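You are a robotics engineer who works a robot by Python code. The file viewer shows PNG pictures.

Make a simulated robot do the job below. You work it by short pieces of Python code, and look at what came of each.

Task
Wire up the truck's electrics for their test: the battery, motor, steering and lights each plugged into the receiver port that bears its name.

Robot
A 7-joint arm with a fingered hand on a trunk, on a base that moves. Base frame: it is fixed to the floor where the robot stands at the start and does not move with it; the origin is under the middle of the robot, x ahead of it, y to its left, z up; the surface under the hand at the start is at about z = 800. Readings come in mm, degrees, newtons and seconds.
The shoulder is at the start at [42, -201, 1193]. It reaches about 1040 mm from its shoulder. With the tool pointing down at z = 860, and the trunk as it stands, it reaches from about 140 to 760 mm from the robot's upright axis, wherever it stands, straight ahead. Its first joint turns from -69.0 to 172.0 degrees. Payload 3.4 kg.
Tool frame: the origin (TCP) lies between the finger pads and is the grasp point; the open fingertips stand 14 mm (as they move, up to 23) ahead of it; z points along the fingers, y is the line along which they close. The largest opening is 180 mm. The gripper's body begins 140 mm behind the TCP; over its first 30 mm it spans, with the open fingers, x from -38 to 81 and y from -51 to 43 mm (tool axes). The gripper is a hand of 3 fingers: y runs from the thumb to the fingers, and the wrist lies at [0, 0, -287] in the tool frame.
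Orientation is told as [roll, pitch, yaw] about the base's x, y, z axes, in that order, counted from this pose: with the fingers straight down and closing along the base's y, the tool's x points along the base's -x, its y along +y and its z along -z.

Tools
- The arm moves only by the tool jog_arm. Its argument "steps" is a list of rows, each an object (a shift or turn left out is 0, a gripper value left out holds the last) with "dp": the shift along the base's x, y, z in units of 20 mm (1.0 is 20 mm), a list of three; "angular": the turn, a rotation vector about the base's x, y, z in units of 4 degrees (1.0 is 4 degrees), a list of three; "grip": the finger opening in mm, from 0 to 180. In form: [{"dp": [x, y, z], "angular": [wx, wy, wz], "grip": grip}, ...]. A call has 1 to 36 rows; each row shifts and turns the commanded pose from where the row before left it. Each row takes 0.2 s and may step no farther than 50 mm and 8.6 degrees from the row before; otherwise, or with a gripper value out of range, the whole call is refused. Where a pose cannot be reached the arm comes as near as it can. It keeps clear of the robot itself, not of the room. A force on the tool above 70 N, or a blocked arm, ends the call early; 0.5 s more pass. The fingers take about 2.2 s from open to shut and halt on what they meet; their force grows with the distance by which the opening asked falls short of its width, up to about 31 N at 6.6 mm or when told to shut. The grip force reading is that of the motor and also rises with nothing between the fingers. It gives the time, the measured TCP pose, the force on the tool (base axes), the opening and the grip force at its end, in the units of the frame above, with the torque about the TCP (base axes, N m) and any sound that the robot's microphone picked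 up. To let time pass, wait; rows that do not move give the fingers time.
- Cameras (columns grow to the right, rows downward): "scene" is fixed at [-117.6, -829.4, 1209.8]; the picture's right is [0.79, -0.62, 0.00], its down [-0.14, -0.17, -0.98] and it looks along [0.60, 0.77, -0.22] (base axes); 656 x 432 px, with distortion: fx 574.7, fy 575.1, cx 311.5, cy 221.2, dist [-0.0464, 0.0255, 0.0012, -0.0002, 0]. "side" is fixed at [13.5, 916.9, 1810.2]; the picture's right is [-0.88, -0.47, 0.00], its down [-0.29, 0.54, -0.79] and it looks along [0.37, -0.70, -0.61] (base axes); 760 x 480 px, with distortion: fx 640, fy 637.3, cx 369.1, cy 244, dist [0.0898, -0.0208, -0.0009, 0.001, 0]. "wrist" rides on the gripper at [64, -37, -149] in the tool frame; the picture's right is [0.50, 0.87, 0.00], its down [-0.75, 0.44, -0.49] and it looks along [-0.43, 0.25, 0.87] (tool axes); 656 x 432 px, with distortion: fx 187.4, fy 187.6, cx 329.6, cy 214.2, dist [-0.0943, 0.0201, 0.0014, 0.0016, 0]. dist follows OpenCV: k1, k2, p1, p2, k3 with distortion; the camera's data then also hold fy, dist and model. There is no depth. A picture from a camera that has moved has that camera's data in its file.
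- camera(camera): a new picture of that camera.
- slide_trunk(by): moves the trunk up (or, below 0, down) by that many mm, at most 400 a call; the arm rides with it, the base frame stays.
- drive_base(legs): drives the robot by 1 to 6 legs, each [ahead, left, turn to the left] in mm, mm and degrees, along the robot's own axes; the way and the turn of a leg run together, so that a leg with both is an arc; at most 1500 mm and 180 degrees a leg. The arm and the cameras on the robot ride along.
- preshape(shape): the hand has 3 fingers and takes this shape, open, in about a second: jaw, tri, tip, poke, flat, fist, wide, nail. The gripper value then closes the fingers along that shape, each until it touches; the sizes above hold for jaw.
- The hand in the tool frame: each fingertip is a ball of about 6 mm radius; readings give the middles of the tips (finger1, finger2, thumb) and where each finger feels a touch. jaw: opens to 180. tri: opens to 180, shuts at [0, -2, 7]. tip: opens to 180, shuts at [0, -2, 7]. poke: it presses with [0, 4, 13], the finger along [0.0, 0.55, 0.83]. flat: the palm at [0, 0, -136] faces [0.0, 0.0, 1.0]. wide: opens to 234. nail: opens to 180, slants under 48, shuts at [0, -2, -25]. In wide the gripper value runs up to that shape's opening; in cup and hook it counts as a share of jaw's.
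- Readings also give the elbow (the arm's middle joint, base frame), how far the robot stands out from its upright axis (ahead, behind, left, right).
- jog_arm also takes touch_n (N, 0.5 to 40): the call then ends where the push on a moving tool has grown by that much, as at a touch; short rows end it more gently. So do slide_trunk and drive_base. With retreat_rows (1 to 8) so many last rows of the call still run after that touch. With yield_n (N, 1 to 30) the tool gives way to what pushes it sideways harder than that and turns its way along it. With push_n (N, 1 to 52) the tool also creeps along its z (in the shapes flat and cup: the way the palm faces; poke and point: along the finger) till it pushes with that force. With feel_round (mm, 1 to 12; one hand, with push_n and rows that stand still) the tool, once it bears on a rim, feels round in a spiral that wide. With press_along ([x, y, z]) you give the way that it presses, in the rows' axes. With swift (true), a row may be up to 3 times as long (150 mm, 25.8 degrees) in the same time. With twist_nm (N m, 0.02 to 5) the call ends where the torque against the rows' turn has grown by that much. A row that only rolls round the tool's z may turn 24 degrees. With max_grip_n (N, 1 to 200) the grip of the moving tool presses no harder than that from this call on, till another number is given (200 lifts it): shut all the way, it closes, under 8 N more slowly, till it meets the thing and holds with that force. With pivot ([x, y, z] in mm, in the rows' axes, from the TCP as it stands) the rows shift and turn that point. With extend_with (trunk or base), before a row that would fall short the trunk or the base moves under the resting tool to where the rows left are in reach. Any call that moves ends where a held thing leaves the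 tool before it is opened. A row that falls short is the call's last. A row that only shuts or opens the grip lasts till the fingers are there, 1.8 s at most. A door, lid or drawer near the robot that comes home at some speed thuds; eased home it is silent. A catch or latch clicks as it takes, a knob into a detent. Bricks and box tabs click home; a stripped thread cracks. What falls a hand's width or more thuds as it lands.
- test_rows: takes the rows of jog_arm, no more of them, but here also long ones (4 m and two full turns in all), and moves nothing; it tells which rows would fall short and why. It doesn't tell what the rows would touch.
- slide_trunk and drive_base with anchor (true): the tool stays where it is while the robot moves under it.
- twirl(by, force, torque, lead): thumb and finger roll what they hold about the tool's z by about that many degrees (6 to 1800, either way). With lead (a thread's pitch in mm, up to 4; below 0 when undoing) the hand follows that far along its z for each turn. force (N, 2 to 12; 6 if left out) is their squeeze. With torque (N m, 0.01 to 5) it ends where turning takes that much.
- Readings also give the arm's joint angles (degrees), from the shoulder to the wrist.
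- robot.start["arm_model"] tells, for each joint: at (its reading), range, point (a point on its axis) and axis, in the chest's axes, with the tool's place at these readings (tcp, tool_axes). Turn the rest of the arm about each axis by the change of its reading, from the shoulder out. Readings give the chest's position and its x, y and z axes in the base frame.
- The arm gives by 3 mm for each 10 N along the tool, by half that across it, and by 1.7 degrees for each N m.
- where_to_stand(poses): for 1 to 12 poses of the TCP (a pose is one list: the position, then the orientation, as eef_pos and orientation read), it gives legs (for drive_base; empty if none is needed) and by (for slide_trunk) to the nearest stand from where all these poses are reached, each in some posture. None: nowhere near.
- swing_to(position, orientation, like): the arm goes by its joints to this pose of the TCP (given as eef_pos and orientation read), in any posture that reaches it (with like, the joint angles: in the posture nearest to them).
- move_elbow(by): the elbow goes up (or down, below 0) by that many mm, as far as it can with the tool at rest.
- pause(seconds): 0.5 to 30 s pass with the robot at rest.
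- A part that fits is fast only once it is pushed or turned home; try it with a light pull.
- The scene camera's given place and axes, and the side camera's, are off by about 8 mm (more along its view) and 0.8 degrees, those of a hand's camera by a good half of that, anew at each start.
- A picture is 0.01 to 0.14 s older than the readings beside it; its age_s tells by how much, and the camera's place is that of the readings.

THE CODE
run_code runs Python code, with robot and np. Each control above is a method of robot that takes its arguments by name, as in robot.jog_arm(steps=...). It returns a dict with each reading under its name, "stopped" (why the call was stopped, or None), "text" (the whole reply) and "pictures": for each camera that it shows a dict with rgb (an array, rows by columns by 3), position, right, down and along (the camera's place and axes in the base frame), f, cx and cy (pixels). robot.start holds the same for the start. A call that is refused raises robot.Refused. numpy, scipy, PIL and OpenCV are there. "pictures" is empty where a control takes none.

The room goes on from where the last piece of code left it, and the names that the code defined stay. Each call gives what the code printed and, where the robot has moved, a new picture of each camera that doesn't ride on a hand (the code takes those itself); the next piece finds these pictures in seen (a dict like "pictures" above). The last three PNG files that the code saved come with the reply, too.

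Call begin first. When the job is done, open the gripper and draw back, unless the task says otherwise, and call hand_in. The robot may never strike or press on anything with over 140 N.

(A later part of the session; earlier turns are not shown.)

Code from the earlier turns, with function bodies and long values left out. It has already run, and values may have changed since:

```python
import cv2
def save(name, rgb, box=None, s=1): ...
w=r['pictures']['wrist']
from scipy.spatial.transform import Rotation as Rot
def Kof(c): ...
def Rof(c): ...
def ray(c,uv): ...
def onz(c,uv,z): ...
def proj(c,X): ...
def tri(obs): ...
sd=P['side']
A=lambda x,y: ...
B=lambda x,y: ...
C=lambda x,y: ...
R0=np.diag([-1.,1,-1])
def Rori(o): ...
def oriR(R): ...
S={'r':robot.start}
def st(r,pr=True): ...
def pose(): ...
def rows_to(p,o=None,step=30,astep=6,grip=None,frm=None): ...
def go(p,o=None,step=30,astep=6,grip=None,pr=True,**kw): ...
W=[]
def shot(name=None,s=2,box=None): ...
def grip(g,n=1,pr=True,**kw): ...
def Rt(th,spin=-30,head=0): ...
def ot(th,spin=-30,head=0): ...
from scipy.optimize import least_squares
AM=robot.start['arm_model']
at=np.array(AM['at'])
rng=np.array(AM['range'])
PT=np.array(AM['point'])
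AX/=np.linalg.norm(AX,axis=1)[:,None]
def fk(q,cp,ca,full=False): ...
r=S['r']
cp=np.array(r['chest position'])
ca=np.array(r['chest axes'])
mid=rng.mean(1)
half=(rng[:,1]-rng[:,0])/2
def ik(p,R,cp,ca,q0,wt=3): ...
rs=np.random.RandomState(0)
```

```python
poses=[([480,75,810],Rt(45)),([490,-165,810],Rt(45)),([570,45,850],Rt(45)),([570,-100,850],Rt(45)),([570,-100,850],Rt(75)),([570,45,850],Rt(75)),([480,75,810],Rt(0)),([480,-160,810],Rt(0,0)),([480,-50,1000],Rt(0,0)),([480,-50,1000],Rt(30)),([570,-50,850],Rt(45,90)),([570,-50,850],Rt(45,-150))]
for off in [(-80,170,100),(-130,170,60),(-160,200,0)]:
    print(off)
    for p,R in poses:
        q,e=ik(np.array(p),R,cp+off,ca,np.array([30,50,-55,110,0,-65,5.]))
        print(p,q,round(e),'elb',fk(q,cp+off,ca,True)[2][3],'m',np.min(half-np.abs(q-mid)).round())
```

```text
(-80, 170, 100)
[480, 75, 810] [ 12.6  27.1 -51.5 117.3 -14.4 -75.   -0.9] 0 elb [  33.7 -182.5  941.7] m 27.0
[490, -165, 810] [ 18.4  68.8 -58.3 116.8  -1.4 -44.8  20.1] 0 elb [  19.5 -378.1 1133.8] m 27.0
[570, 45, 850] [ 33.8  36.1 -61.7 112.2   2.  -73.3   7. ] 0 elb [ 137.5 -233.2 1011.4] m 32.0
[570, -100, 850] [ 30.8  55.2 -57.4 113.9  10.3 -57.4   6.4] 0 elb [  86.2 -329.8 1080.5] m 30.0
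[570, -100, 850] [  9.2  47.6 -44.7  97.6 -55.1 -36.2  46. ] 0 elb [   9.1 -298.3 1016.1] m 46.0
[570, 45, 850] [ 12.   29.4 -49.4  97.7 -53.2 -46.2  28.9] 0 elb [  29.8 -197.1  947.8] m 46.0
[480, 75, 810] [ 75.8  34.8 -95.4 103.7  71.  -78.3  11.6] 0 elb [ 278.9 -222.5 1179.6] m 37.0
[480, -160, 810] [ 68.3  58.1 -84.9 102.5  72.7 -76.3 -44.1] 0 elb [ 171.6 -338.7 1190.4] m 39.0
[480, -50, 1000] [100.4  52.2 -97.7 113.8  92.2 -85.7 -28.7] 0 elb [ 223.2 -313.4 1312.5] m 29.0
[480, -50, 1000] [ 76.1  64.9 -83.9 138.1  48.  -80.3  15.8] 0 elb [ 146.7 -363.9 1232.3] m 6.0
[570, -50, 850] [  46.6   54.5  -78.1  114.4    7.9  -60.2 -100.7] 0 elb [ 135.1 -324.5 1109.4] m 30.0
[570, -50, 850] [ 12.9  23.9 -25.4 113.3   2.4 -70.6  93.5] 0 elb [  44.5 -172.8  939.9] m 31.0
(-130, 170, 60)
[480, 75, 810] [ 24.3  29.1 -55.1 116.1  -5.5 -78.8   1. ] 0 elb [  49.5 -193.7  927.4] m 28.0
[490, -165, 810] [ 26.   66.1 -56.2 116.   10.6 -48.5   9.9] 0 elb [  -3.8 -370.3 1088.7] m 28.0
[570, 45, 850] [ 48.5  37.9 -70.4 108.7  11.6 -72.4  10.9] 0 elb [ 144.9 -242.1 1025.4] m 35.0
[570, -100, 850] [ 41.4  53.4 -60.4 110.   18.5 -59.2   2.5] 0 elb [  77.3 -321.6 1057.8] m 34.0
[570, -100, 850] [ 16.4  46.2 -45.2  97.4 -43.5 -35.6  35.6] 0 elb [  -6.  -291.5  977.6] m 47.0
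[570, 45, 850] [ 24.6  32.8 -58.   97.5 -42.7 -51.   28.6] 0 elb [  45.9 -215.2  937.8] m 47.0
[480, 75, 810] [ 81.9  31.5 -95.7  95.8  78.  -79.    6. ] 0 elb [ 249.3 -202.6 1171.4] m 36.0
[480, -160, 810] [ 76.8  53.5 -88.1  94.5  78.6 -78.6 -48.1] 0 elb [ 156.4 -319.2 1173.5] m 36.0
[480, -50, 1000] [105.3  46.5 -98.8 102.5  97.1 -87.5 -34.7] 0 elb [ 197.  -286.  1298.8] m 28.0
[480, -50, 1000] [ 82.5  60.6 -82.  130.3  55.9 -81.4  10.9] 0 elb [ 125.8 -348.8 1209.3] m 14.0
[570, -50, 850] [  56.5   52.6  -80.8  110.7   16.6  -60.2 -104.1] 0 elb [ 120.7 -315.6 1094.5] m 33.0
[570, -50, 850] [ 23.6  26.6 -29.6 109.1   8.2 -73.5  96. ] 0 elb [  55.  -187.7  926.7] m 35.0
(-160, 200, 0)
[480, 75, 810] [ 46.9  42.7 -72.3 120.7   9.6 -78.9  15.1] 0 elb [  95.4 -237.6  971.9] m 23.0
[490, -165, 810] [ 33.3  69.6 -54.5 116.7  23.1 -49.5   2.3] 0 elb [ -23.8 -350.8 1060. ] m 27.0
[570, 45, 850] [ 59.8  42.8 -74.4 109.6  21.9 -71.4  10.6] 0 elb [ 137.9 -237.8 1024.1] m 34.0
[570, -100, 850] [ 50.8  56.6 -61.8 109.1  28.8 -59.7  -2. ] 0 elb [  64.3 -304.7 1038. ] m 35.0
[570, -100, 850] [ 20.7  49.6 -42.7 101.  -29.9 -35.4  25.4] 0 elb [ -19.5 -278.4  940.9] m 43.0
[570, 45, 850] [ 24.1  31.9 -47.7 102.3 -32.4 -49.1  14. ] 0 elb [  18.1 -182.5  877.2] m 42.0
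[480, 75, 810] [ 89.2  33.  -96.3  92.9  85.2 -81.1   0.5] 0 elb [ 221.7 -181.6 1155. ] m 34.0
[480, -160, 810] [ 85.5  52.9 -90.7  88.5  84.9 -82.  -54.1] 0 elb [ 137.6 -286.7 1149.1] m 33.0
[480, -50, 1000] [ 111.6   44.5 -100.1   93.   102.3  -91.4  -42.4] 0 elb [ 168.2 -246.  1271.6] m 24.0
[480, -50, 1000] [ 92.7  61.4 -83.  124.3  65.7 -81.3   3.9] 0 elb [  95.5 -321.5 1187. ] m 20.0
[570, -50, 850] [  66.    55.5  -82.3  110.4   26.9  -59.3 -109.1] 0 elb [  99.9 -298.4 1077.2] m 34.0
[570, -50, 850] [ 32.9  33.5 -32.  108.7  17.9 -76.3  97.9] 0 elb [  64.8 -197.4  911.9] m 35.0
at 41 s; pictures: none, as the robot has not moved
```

```python
go([470,-100,1080],[0,0,0],grip=100)
r=st(robot.drive_base(legs=[[-130,0,0],[0,170,0]])); print(r['robot x, y, heading'])
r=st(robot.slide_trunk(by=60)); print(r['text'])
cp=np.array(r['chest position']);ca=np.array(r['chest axes'])
q,e=ik(np.array([420,-50,1100]),Rt(0,0),cp,ca,np.array([105,46,-98,102,97,-87,-35.]));print(q,e)
```

```text
pos [468.2, -101.0, 1079.7] ori [0.0, -0.2, 0.0] F [0.5, -0.2, -0.2] T [0.0, -0.02, -0.02] w 117.6 gf 0.0 stop None
pos [337.6, 52.2, 1078.0] ori [0.9, 0.0, 0.2] F [-0.1, -0.6, -0.4] T [0.08, -0.01, 0.0] w 99.6 gf 0.2 stop None
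[-130.4, 163.5, -0.0]
pos [338.3, 67.4, 1138.6] ori [0.0, 0.0, 0.0] F [0.8, -0.1, -0.4] T [-0.01, -0.04, 0.01] w 99.6 gf 0.1 stop None
time_s: 47.0
eef_pos: [338.3, 67.4, 1138.6]
orientation: [0.0, 0.0, 0.0]
ft_force: [0.8, -0.1, -0.4]
torque: [-0.01, -0.04, 0.01]
width: 99.6
grasp_force: 0.1
shape: jaw
fingertips: [[48.6, 28.0, 7.8], [-48.9, 27.9, 7.9], [-0.2, -56.7, 7.1]]
joint angles: [-39.2, 146.5, 49.3, 101.4, -52.4, 76.3, 138.5]
elbow: [132.4, -225.3, 1492.1]
trunk travel left (down, up): [-359.0, 183.0]
robot x, y, heading: [-130.5, 170.0, -0.1]
stands out: [573.0, 281.0, 252.0, 475.0]
chest position: [-117.1, 168.6, 1254.0]
chest axes: [[0.9994, 0.0003, -0.0341], [-0.0003, 1.0, -0.0021], [0.0341, 0.0021, 0.9994]]
the hand was carried 15.0 mm aside
[ 115.8   50.1 -100.2  109.3  107.3  -92.5  -31.8] 0.014841873768561161
at 47 s; pictures: scene, side
```

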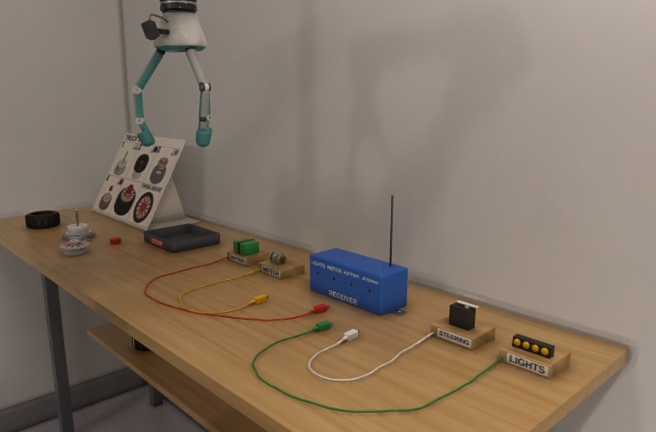

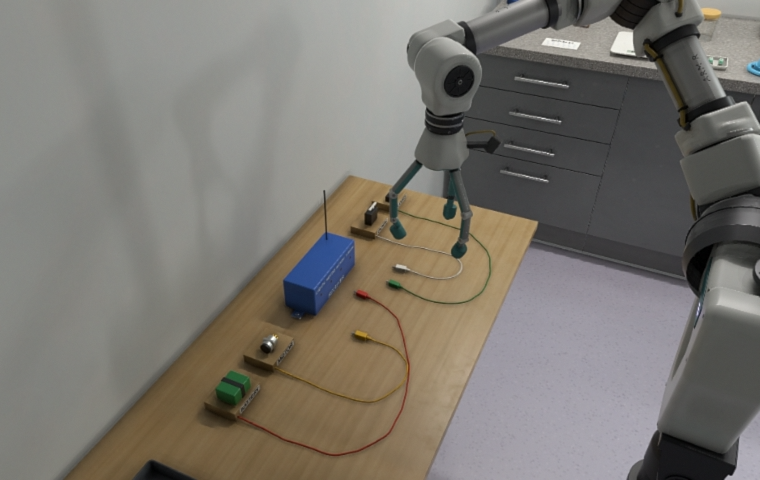

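```python
q0=np.array(r['joint angles'])
q,e=ik(np.array([400,-50,1120]),Rt(0,0),cp,ca,q)
for t in np.linspace(0,1,9):
    p,R,J=fk(q0+(q-q0)*t,cp,ca,True); print(p,R[:,2],J[3],J[5])
try:
    r=st(robot.swing_to(position=[400,-50,1120],orientation=[0,0,0],like=list(map(float,q)))); print(r['text'])
except robot.Refused as ex: print('refused',ex)
```

```text
[ 337.6   70.5 1141.3] [ 0. -0. -1.] [ 136.1 -216.6 1495. ] [ 336.9   72.4 1428.4]
[ 398.3   57.5 1262.7] [ 0.3  0.4 -0.8] [  28.9 -286.8 1509.9] [ 316.7  -71.  1506.2]
[ 461.1  -33.2 1424.8] [ 0.7  0.6 -0.4] [ -62.1 -344.7 1470.5] [ 267.9 -212.9 1537.9]
[ 490.7 -208.5 1524.3] [0.9 0.4 0.1] [-110.8 -386.1 1394.9] [ 229.2 -326.1 1509.5]
[ 519.2 -359.7 1480.3] [1.  0.1 0.1] [-105.2 -408.  1312.8] [ 235.3 -382.3 1443.5]
[ 572.9 -365.4 1341.6] [ 1.   0.  -0.1] [ -52.  -409.5 1255.5] [ 289.  -365.4 1384.4]
[ 594.9 -229.6 1212.1] [ 0.8  0.2 -0.5] [  26.2 -391.3 1245.1] [ 357.1 -282.1 1364.3]
[ 526.6  -85.  1135.1] [ 0.4  0.3 -0.9] [  99.  -356.  1287.6] [ 399.  -162.7 1380.4]
[ 400.  -50. 1120.] [ 0.  0. -1.] [ 138.5 -307.2 1372.1] [ 399.9  -50.  1407.1]
pos [399.9, -49.4, 1119.9] ori [0.0, -0.1, 0.1] F [0.1, -1.0, 0.4] T [-0.01, -0.02, 0.01] w 99.7 gf 0.0 stop None
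time_s: 54.9
eef_pos: [399.9, -49.4, 1119.9]
orientation: [0.0, -0.1, 0.1]
ft_force: [0.1, -1.0, 0.4]
torque: [-0.01, -0.02, 0.01]
width: 99.7
grasp_force: 0.0
shape: jaw
fingertips: [[48.6, 28.0, 7.8], [-48.9, 27.9, 7.9], [0.0, -57.0, 7.4]]
joint angles: [115.3, 50.3, -95.3, 112.4, 108.5, -96.3, -27.8]
elbow: [145.1, -311.3, 1357.3]
trunk travel left (down, up): [-359.0, 183.0]
robot x, y, heading: [-134.3, 163.9, -0.0]
stands out: [609.0, 279.0, 251.0, 555.0]
chest position: [-118.4, 159.0, 1255.5]
chest axes: [[0.9995, 0.0004, -0.0331], [-0.0003, 1.0, 0.0044], [0.0331, -0.0044, 0.9994]]
at 55 s; pictures: scene, side
```

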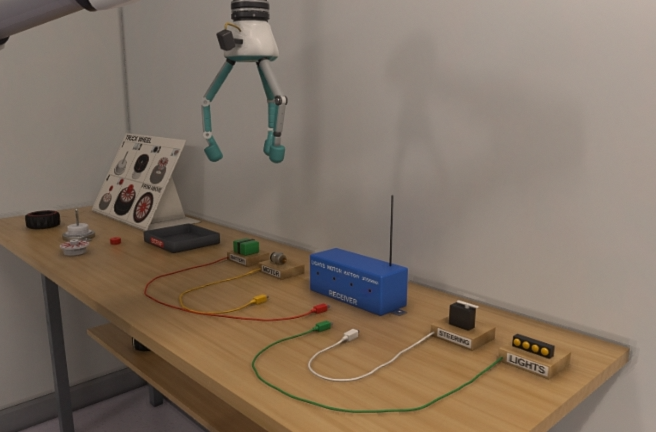

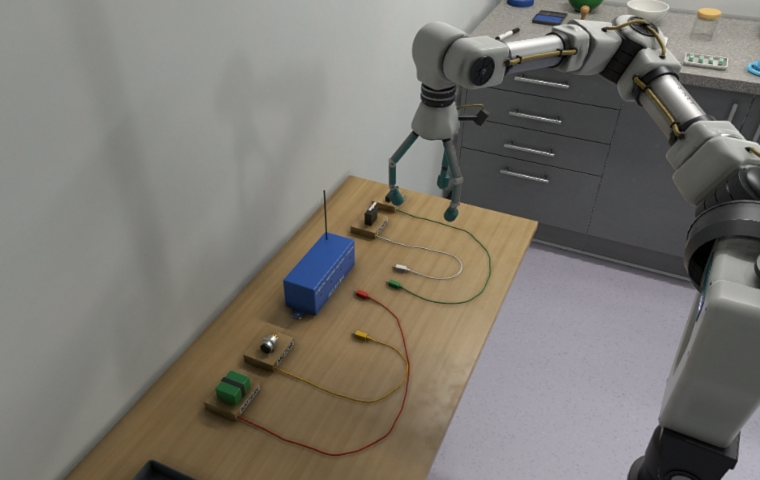

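```python
go([450,-30,950],[0,0,-30],grip=180); 
def settle(p=None,o=None):
    r=st(robot.pause(seconds=0.5),False)
    return r
settle(); shot('a.png')
r=go([520,-30,900],ot(45)); settle(); print(r['joint angles'],r['elbow']); shot('b.png')
```

```text
pos [450.8, -30.7, 950.2] ori [-0.1, 0.3, -30.0] F [0.3, 0.0, -0.5] T [-0.03, 0.02, -0.01] w 179.1 gf 0.1 stop None
W 5
pos [520.4, -30.3, 900.9] ori [27.0, -37.8, -39.8] F [0.0, 0.1, 0.1] T [0.0, 0.04, -0.03] w 179.1 gf 0.0 stop None
[84.1, 54.2, -114.2, 121.8, 18.5, -62.5, 35.8] [142.0, -329.4, 1206.6]
W 6
at 60 s; pictures: scene, side, a.png, b.png
```

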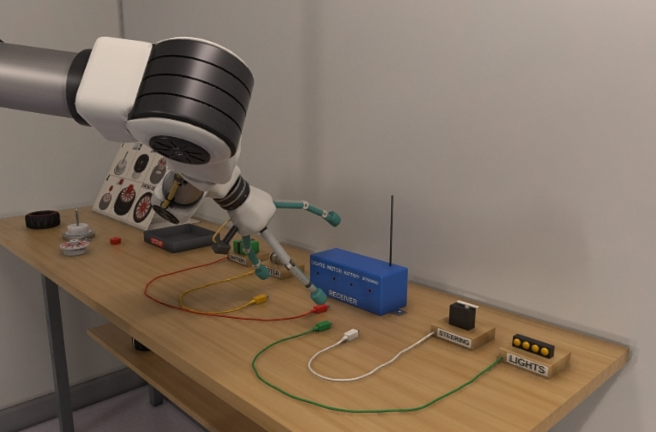

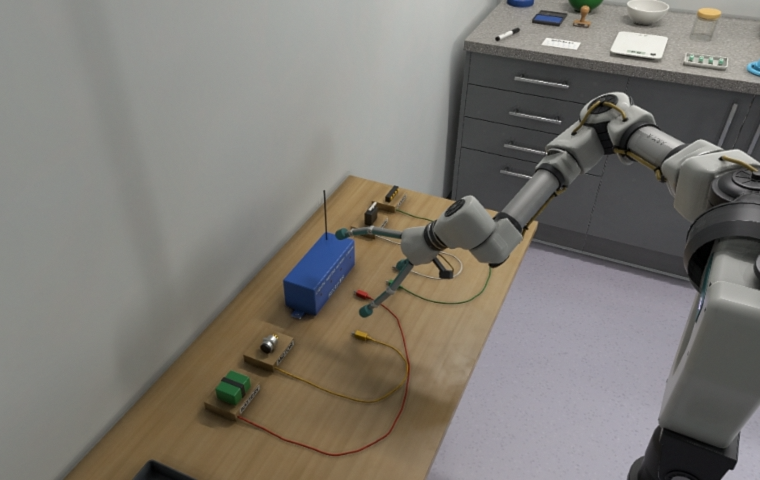

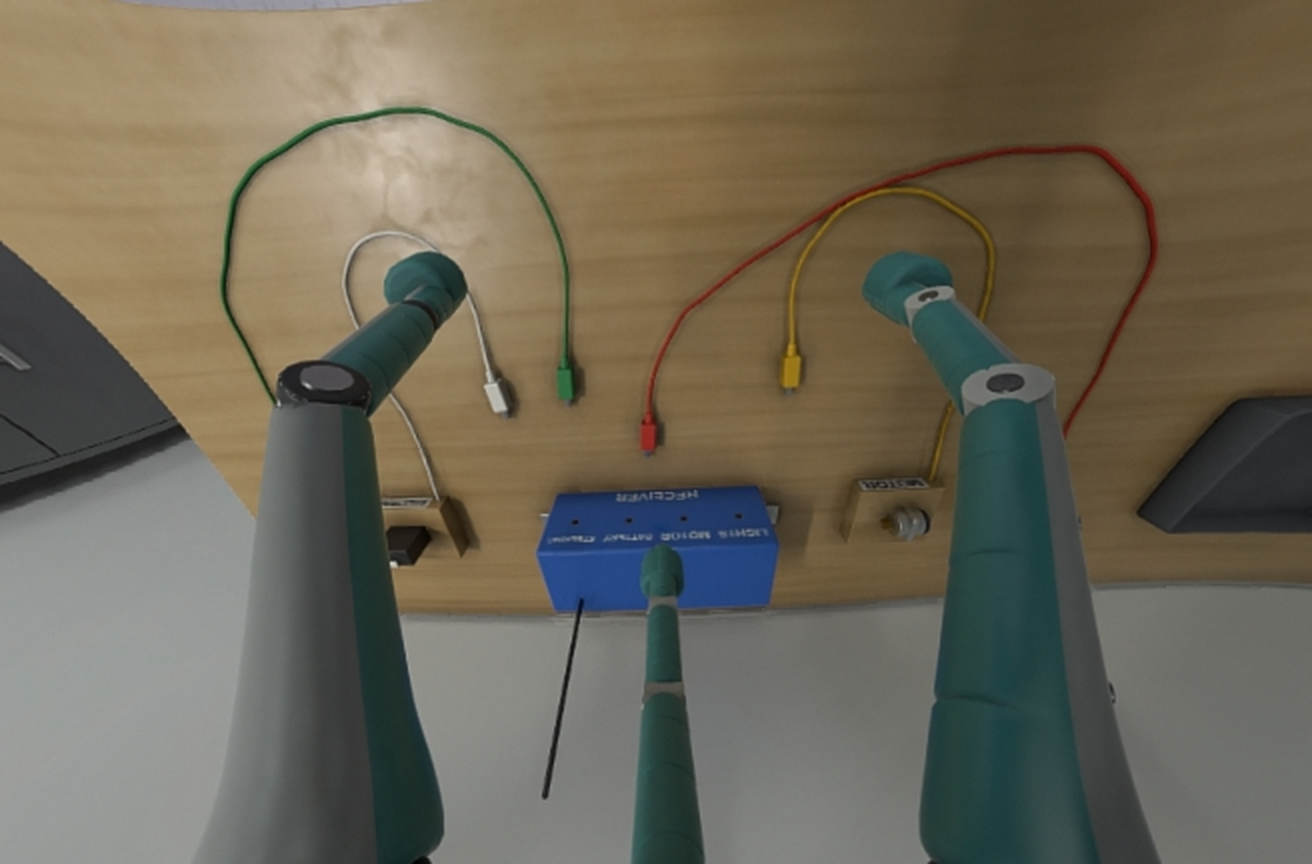

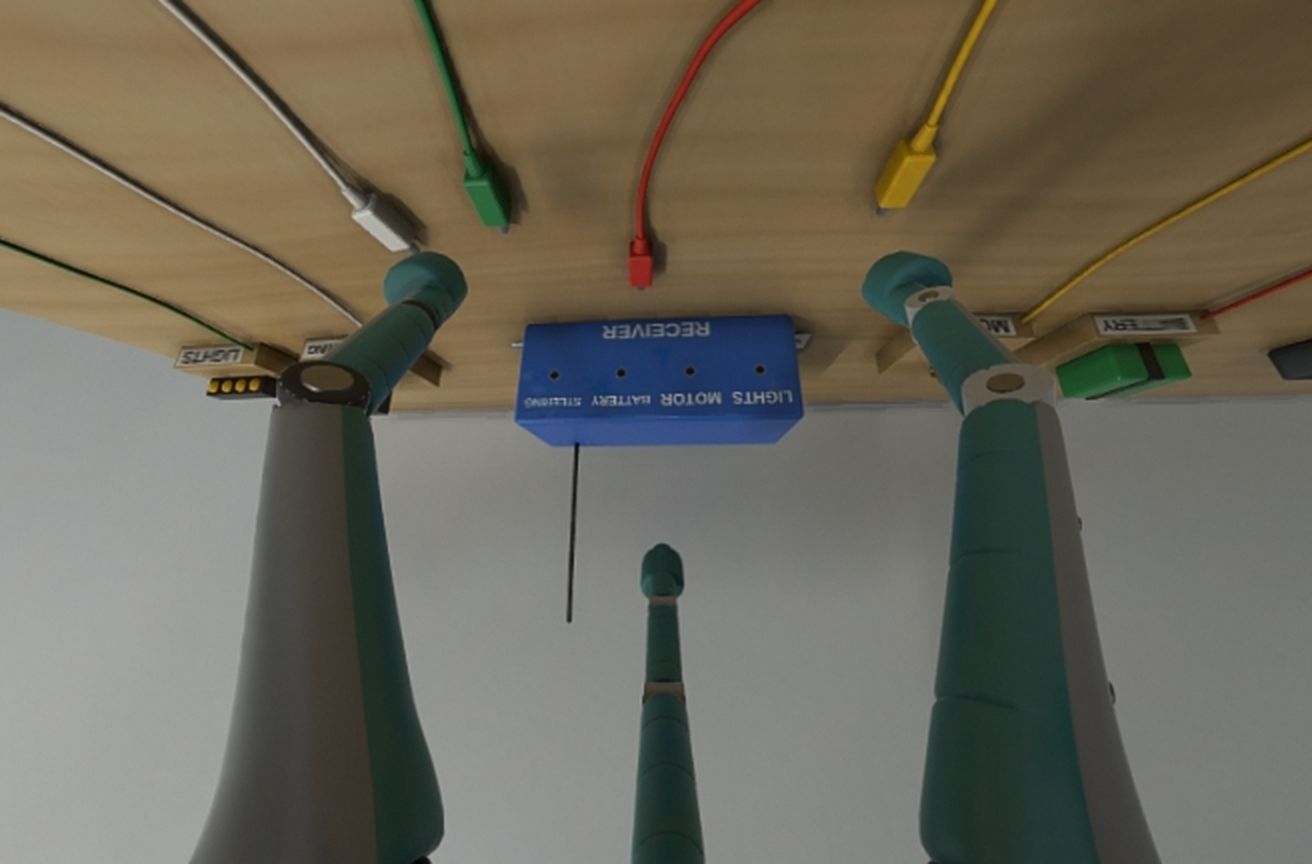

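```python
def tipsW(p,R,g):
    r=g/2+6
    return np.array([np.array(p)+R@np.array(t) for t in ([r*.866,r*.5,7],[-r*.866,r*.5,7],[0,-r,7])])
views=[([545,-30,885],Rt(55),140),([530,-100,895],Rt(45,-30,-20),140),([530,-60,900],Rt(45,-30,25),140),([530,50,895],Rt(45,-30,0),140),([500,0,920],Rt(40,20,0),140),([500,-60,920],Rt(35,-75,0),140),([490,-100,880],Rt(10,-30,0),140),([490,30,880],Rt(0,30,0),140),([490,-40,880],Rt(0,-30,0),140)]
for p,R,g in views: print(tipsW(p,R,g).tolist().__repr__()[:0],tipsW(p,R,g).ravel())
for p,R,g in views:
    r=go(p,oriR(R),grip=g); 
    if r['stopped']: break
    settle(); shot(); print(r['joint angles'])
def mont(idx,name,cols=3):
    ims=[W[i]['rgb'][::-1,::-1] for i in idx]
    while len(ims)%cols: ims.append(np.zeros_like(ims[0]))
    save(name,np.vstack([np.hstack(ims[i:i+cols]) for i in range(0,len(ims),cols)]))
mont(range(7,16),'a.png')
```

```text
[528.9  35.8 849.9 594.3 -30.  943.2 528.9 -95.8 849.9]
 [ 531.9  -30.7  863.2  585.1 -120.1  943.8  486.9 -154.4  863.2]
 [ 482.3   -9.6  868.2  583.2  -35.2  948.8  537.9 -128.9  868.2]
 [508.1 115.8 863.2 588.7  50.  943.8 508.1 -15.8 863.2]
 [447.2  13.2 866.5 541.9  58.2 946.  524.4 -71.4 931.3]
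 [ 520.1   13.4  925.5  548.  -113.7  945.1  443.9  -79.7  872.2]
 [ 453.8  -34.2  866.5  566.1 -100.   886.3  453.8 -165.8  866.5]
 [414.   30.  873.  528.   95.8 873.  528.  -35.8 873. ]
 [ 452.    25.8  873.   566.   -40.   873.   452.  -105.8  873. ]
pos [543.8, -29.1, 884.0] ori [35.2, -45.1, -44.9] F [-0.7, 0.6, 0.6] T [-0.02, 0.0, 0.02] w 143.8 gf 11.0 stop None
W 7
[76.6, 52.7, -113.7, 115.4, 0.8, -60.3, 43.4]
pos [529.8, -100.8, 895.3] ori [26.4, -37.7, -58.9] F [0.4, 0.3, -0.2] T [-0.01, 0.01, 0.01] w 138.4 gf 0.0 stop None
W 8
[82.4, 52.9, -111.0, 117.9, 23.4, -74.7, 45.6]
pos [532.3, -60.1, 899.5] ori [26.7, -37.8, -14.5] F [-0.4, -0.8, 0.1] T [0.02, 0.0, 0.01] w 138.4 gf 0.1 stop None
W 9
[88.9, 64.5, -118.0, 115.4, 29.4, -30.3, 3.1]
pos [529.5, 49.7, 894.9] ori [26.7, -37.7, -39.6] F [-0.9, 0.0, 0.4] T [0.01, 0.0, 0.03] w 138.4 gf 0.1 stop None
W 10
[81.1, 43.2, -110.3, 118.5, 20.5, -69.7, 38.2]
pos [498.6, -0.6, 919.7] ori [-16.1, -37.3, 25.9] F [0.1, 0.4, 0.0] T [0.03, 0.02, -0.03] w 138.4 gf 0.0 stop None
W 11
[97.1, 49.6, -123.8, 125.6, 29.3, -63.2, -11.0]
pos [500.2, -59.7, 919.2] ori [34.0, -8.0, -77.6] F [0.5, -0.1, 0.4] T [0.05, -0.05, -0.04] w 138.4 gf 0.0 stop None
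W 12
[83.7, 58.9, -103.0, 124.1, 39.5, -65.7, 64.6]
pos [491.8, -98.9, 881.6] ori [5.4, -8.7, -30.2] F [0.1, 1.0, -0.3] T [-0.01, 0.01, 0.0] w 138.4 gf 0.1 stop None
W 13
[94.5, 52.0, -108.4, 106.6, 77.9, -68.3, -2.5]
pos [488.5, 30.0, 879.8] ori [-0.3, 0.0, 30.0] F [-0.1, -0.2, 0.2] T [0.02, -0.01, -0.01] w 138.4 gf 0.0 stop None
W 14
[94.6, 33.4, -106.9, 95.8, 90.3, -74.8, -57.9]
pos [491.3, -40.0, 878.1] ori [0.1, 0.0, -30.0] F [0.0, -0.7, -0.3] T [-0.04, 0.0, 0.01] w 138.4 gf 0.0 stop None
W 15
[95.8, 40.4, -108.1, 96.5, 91.1, -74.3, -4.6]
at 85 s; pictures: scene, side, a.png
```

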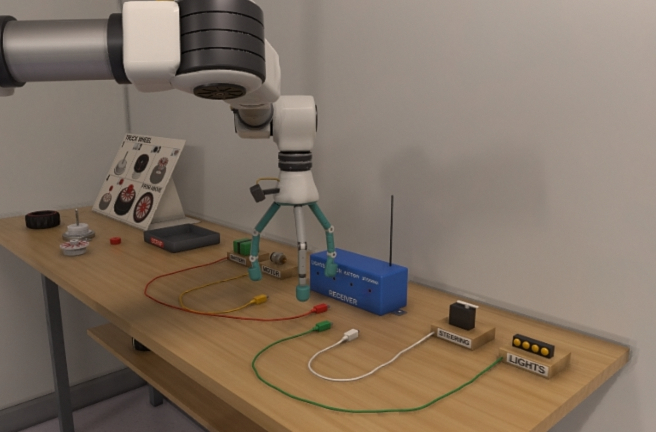

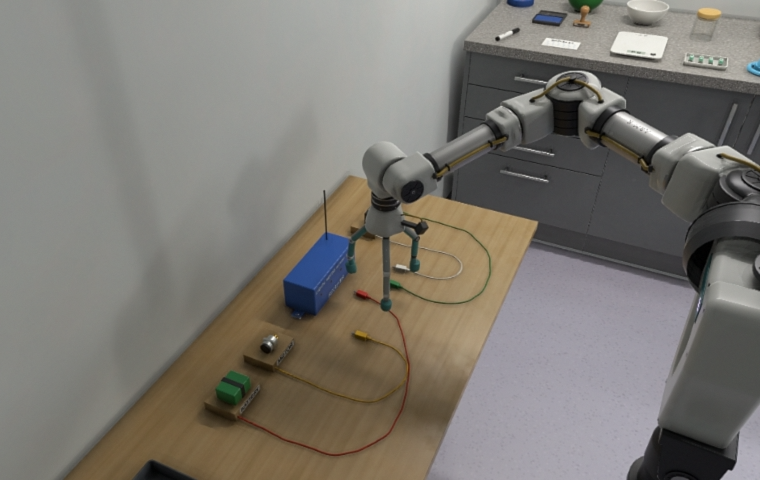

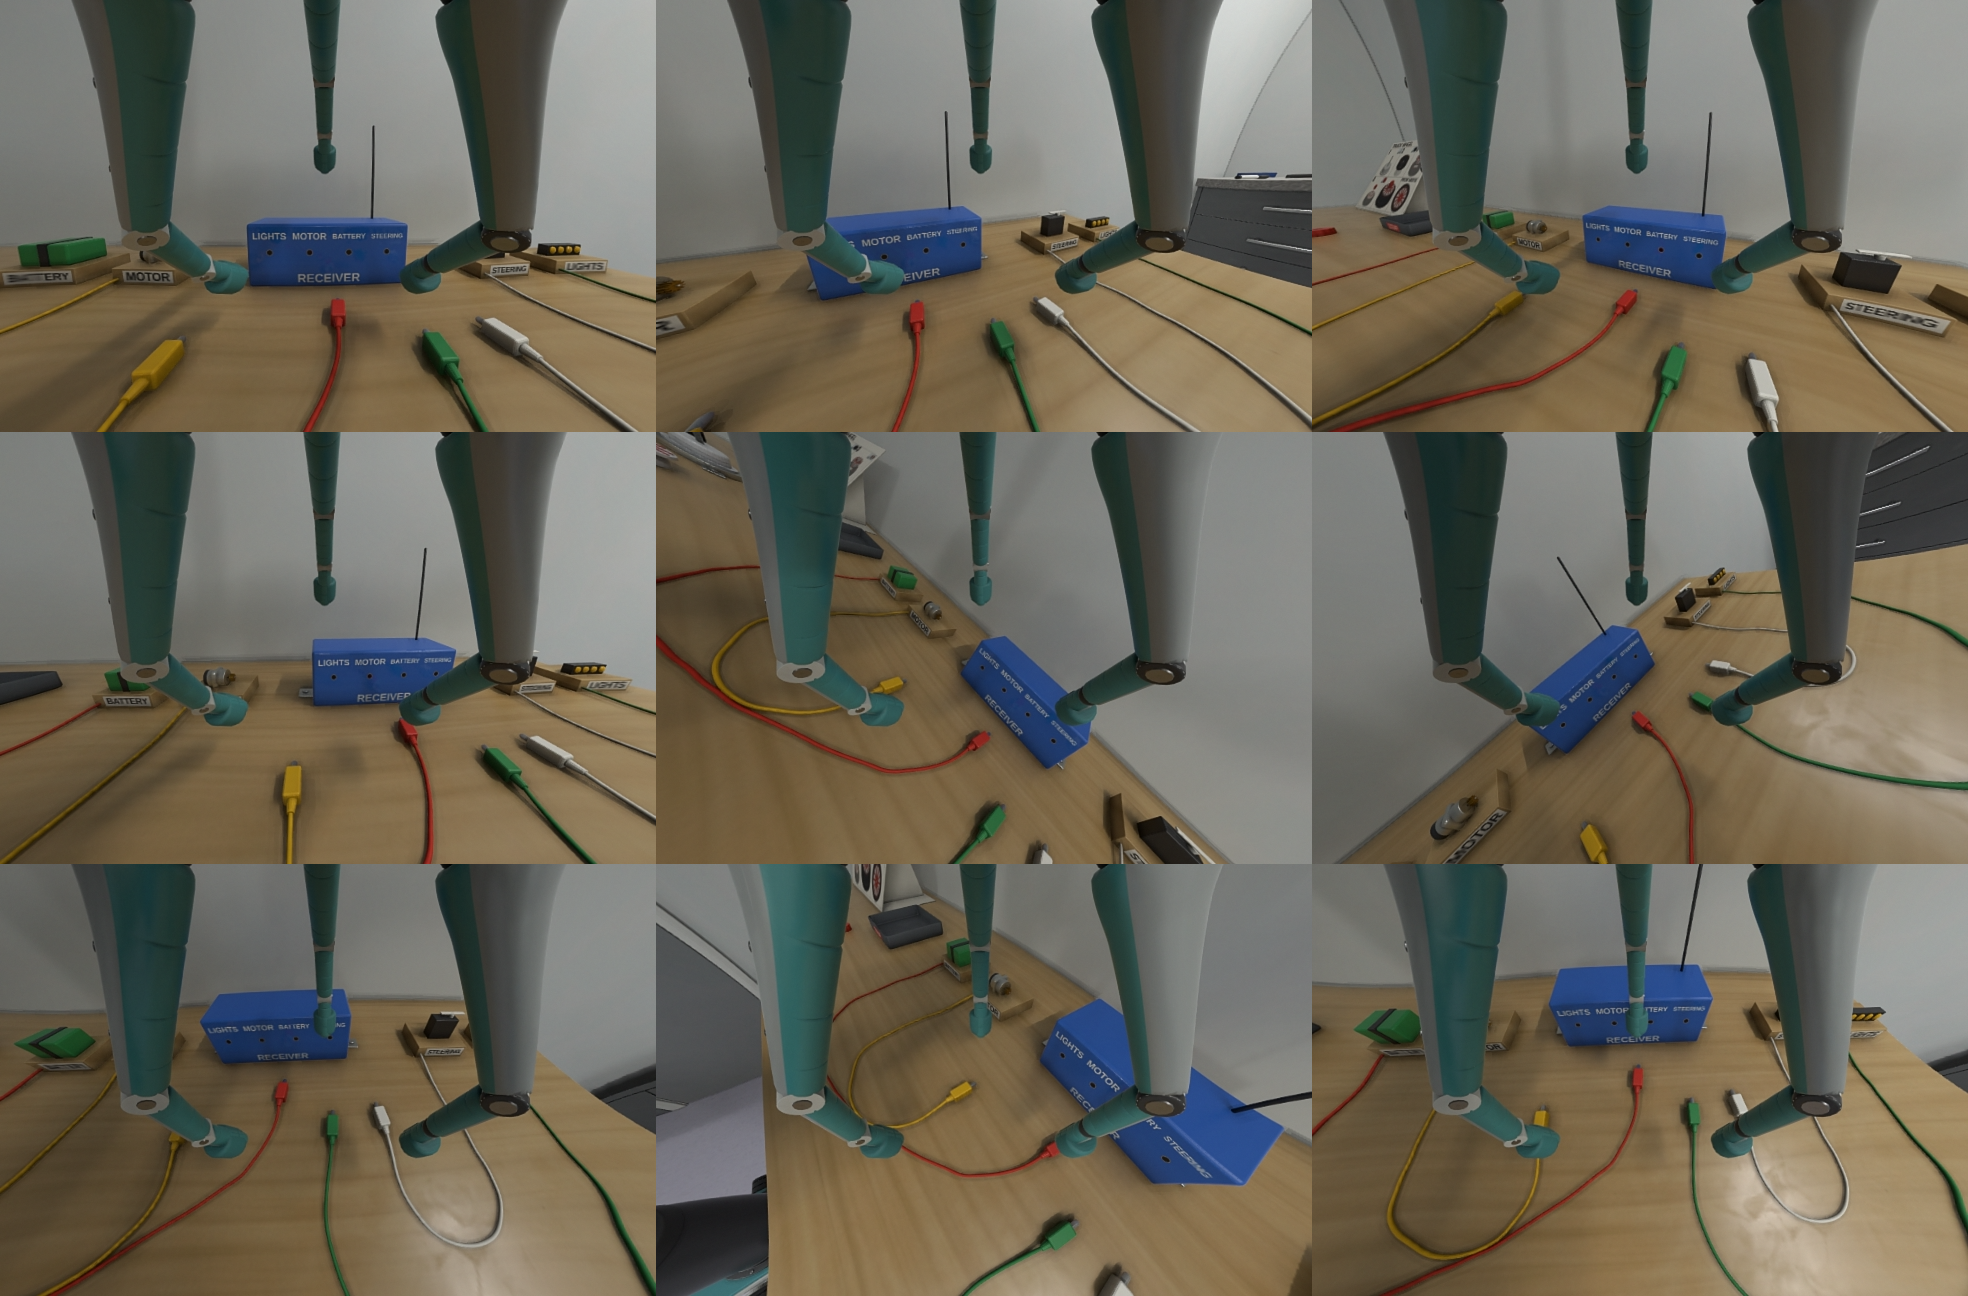

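```python
ports0=[tri([(W[5],C(*a)),(W[6],C(*b))]) for a,b in zip([(739,516),(684,518),(629,520),(574,522)],[(760,370),(690,371),(621,373),(554,375)])]
print(ports0)
ports=np.array([p[0] for p in ports0])
def crop(c,uv,h=20,s=8,flip=True):
    M=np.array([[1/s,0,uv[0]-h+0.5/s],[0,1/s,uv[1]-h+0.5/s]])
    im=cv2.warpAffine(c['rgb'],M,(2*h*s,2*h*s),flags=cv2.INTER_CUBIC|cv2.WARP_INVERSE_MAP)
    return im[::-1,::-1].copy() if flip else im
idx=[1]+list(range(5,16))
save('a.png',np.vstack([np.hstack([crop(W[i],proj(W[i],p)[0],10,7) for i in idx]) for p in ports]))
pl={'yel':[474,72,807],'red':[540,-42,807],'grn':[488,-108,807],'wht':[501,-167,807]}
L=[(7,'yel'),(10,'yel'),(9,'wht'),(9,'grn'),(14,'grn'),(11,'grn'),(13,'wht'),(14,'yel')]
ims=[crop(W[i],proj(W[i],pl[k])[0],40,5) for i,k in L]
save('b.png',np.vstack([np.hstack(ims[:4]),np.hstack(ims[4:])]))
```

```text
[(array([614.4,  43.5, 839.1]), [0.6, 0.6]), (array([617.2,  -7.5, 838.5]), [0.2, 0.2]), (array([619.8, -58.6, 838.6]), [0.0, 0.0]), (array([ 623.6, -110.5,  838. ]), [0.0, 0.0])]
at 85 s; pictures: a.png, b.png
```

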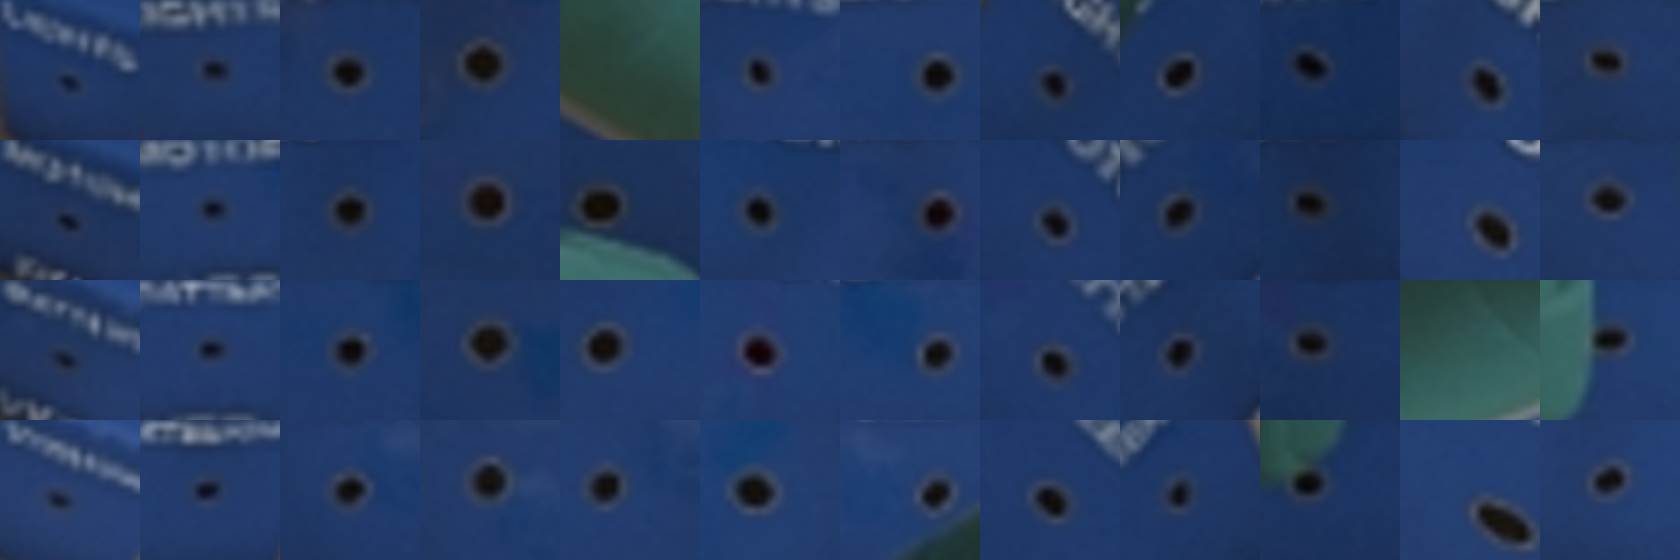

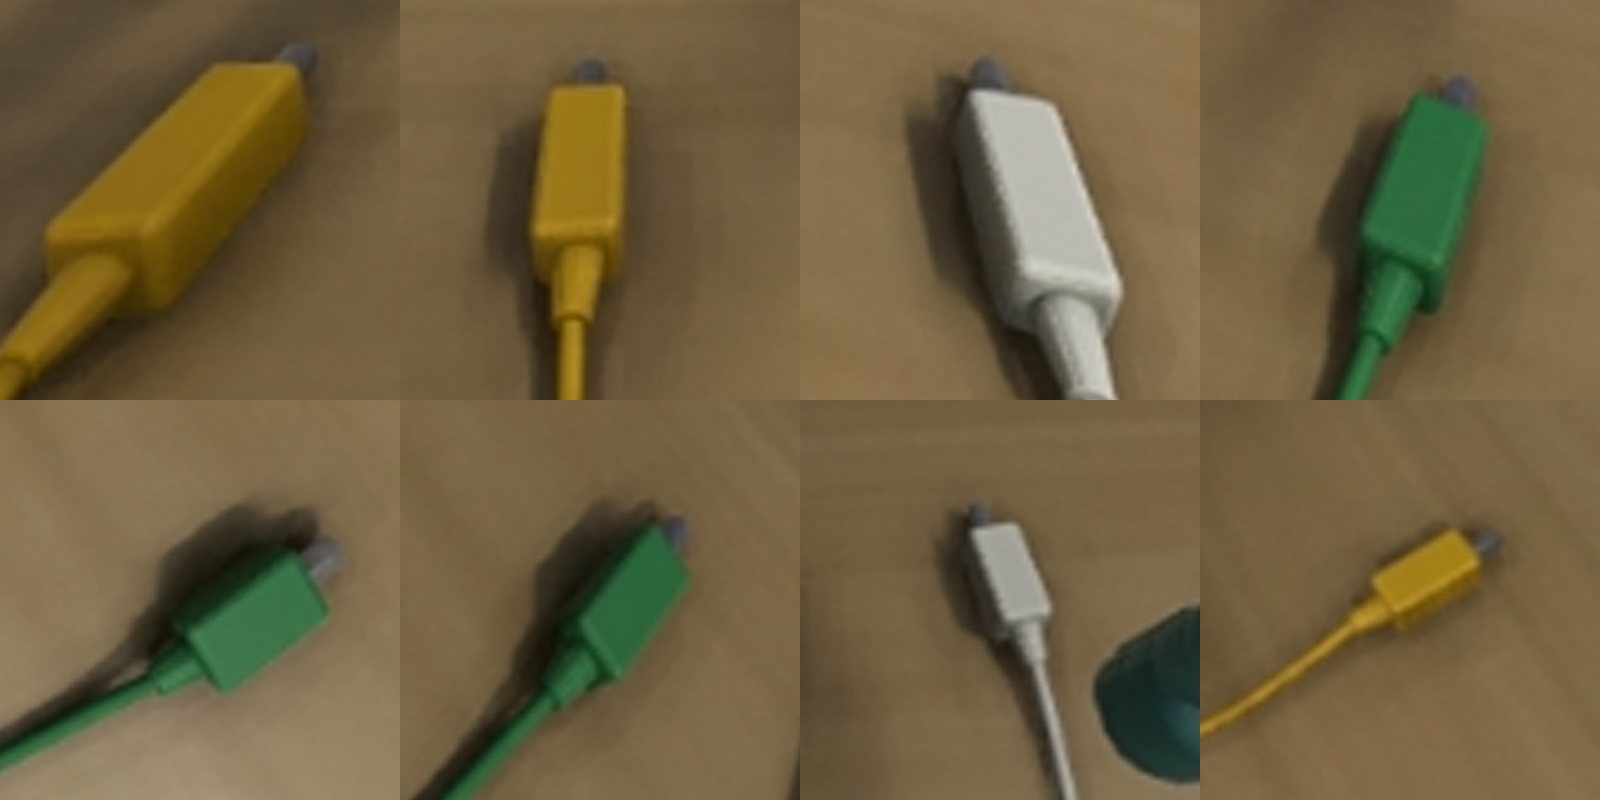

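```python
def blob(c,uv,h=5):
    im=c['rgb'].astype(float); g=im@[.2,.4,.4]
    u,v=np.round(uv).astype(int)
    for it in range(2):
        pa=cv2.GaussianBlur(g,(0,0),1)[v-h-2:v+h+3,u-h-2:u+h+3]
        if it==0:
            j,i=np.unravel_index(pa.argmin(),pa.shape); u,v=u-h-2+i,v-h-2+j
    pa=g[v-h:v+h+1,u-h:u+h+1]; bg=np.median(pa); 
    wt=np.clip(bg-pa-0.15*(bg-pa.min()),0,None)
    Y,X=np.mgrid[v-h:v+h+1,u-h:u+h+1]
    return np.array([(wt*X).sum(),(wt*Y).sum()])/wt.sum()
bad={(8,0),(14,2),(15,2),(13,3)}
obs=[]
for i in idx:
    for k in range(4):
        if (i,k) in bad: continue
        obs.append((i,k,blob(W[i],proj(W[i],ports[k])[0])))
# antenna tip
def mp(n,x,y): 
    i=7+n; return i,np.array([655-(x-(n%3)*656),431-(y-(n//3)*432)],float)
ant=[mp(0,373.5,126),mp(1,946,111),mp(2,1711,113),mp(3,425.5,548),mp(5,1558,557),(5,np.array(C(545,798))),(6,np.array(C(569,622))),(1,np.array(C(439,648)))]
for i,u in ant: obs.append((i,4,u))
def cal(c,x):
    d=dict(c); Rn=Rof(c)
    d['position']=np.array(c['position'])+Rn.T@x[:3]
    Rn=Rot.from_rotvec(np.radians(x[3:6])).as_matrix()@Rn
    d['right'],d['down'],d['along']=Rn
    return d
def f(x):
    X=x[6:].reshape(-1,3)
    return np.r_[np.concatenate([(proj(cal(W[i],x),X[k])[0]-u)*(0.4 if k==4 else 1) for i,k,u in obs]),x[:3]/4*.2,x[3:6]/.5*.2]
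s=least_squares(f,np.r_[np.zeros(6),ports.ravel(),670,-97,1010],loss='soft_l1',f_scale=.4)
np.set_printoptions(precision=2)
print(s.x[:6]);print(s.x[6:].reshape(-1,3)); res=s.fun[:-6].reshape(-1,2);print(res.std(0))
for i in idx: print(i,np.array([r for r,o in zip(res,obs) if o[0]==i]).ravel())
print(np.sqrt(np.diag(np.linalg.inv(s.jac.T@s.jac)))*.3)
```

```text
[-1.38 -1.03  9.71  0.3  -0.08  0.36]
[[ 607.03   37.9   843.73]
 [ 610.11  -10.11  843.68]
 [ 612.83  -58.04  843.82]
 [ 615.36 -105.95  844.14]
 [ 676.48 -100.31 1018.6 ]]
[0.91 1.12]
1 [-6.35  7.77 -0.14  0.55 -0.27  0.37  0.01  0.12 -0.31  0.03]
5 [-0.08 -0.21 -0.04 -0.16  0.01 -0.13  0.02 -0.25 -0.19 -0.43]
6 [ 0.2   0.25  0.13  0.2   0.1   0.13  0.16  0.16 -0.08 -0.2 ]
7 [-0.18 -0.25 -0.19 -0.35 -0.31 -0.36 -0.34 -0.36  0.04 -0.1 ]
8 [ 0.06 -0.17 -0.03 -0.32 -0.09 -0.21  0.01 -0.26]
9 [0.77 0.15 0.52 0.27 0.45 0.34 0.27 0.44 0.35 0.49]
10 [0.34 0.49 0.17 0.51 0.02 0.47 0.45 1.17 0.31 0.29]
11 [ 0.47 -0.04  0.27 -0.2   0.09 -0.35 -0.15 -0.59]
12 [-0.06 -0.17 -0.14 -0.   -0.13 -0.14 -0.19 -0.05  0.09  0.12]
13 [-0.02  0.47 -0.13  0.43  0.01  0.25]
14 [-0.16 -0.46 -0.12 -0.1  -0.2   0.14]
15 [-0.22 -0.34 -0.07 -0.28  0.06 -0.44]
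[0.62 0.62 0.31 0.11 0.12 0.07 0.63 0.35 0.47 0.52 0.28 0.45 0.59 0.29 0.47 0.57 0.34 0.46 1.3  0.65 0.56]
at 85 s; pictures: none, as the robot has not moved
```

```python
obs=[o for o in obs if (o[0],o[1]) not in {(1,0),(10,3)}]
s=least_squares(f,s.x,loss='soft_l1',f_scale=.4); CX=s.x[:6].copy(); ports=s.x[6:].reshape(-1,3)[:4].copy()
print(CX,ports,s.fun[:-6].std())
WC=lambda i: cal(W[i],CX)
def ortho(c,o,ex,ey,hw,hh,s=8):
    X,Y=np.meshgrid((np.arange(2*hw*s)+.5)/s-hw,(np.arange(2*hh*s)+.5)/s-hh)
    Pn=np.array(o,float)+X[...,None]*np.array(ex,float)+Y[...,None]*np.array(ey,float)
    Yc=(Pn-c['position'])@Rof(c).T; x=Yc[...,0]/Yc[...,2];y=Yc[...,1]/Yc[...,2]
    k1,k2,p1,p2,k3=c['dist'];r2=x*x+y*y;d=1+k1*r2+k2*r2*r2
    u=c['f']*(x*d+2*p1*x*y+p2*(r2+2*x*x))+c['cx'];v=c['fy']*(y*d+p1*(r2+2*y*y)+2*p2*x*y)+c['cy']
    return cv2.remap(c['rgb'],u.astype('f4'),v.astype('f4'),cv2.INTER_CUBIC)
def grid(im,s,step=10):
    im=im.copy();H,Wd=im.shape[:2]
    for x in np.arange(Wd//2%(step*s),Wd,step*s):
        for y in np.arange(H//2%(step*s),H,step*s): cv2.circle(im,(int(x),int(y)),1,(0,255,255),-1)
    cv2.drawMarker(im,(Wd//2,H//2),(255,0,255),cv2.MARKER_CROSS,10,1)
    return im
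rowsI=[]
for k,ii in [('grn',[5,13,14,9,7,11]),('yel',[5,14,10,7,6,11]),('wht',[5,13,15,9,7,8]),('red',[5,13,15,9,7,11])]:
    rowsI.append(np.hstack([grid(ortho(WC(i),[pl[k][0],pl[k][1],814],[0,-1,0],[-1,0,0],22,30,6),6) for i in ii]))
save('a.png',np.vstack(rowsI))
```

```text
[-1.46 -0.59  9.52  0.23 -0.1   0.35] [[ 607.69   38.13  843.52]
 [ 610.15  -10.06  843.8 ]
 [ 612.76  -58.03  843.96]
 [ 615.57 -105.93  844.24]] 0.2673265152227878
at 85 s; pictures: a.png
```

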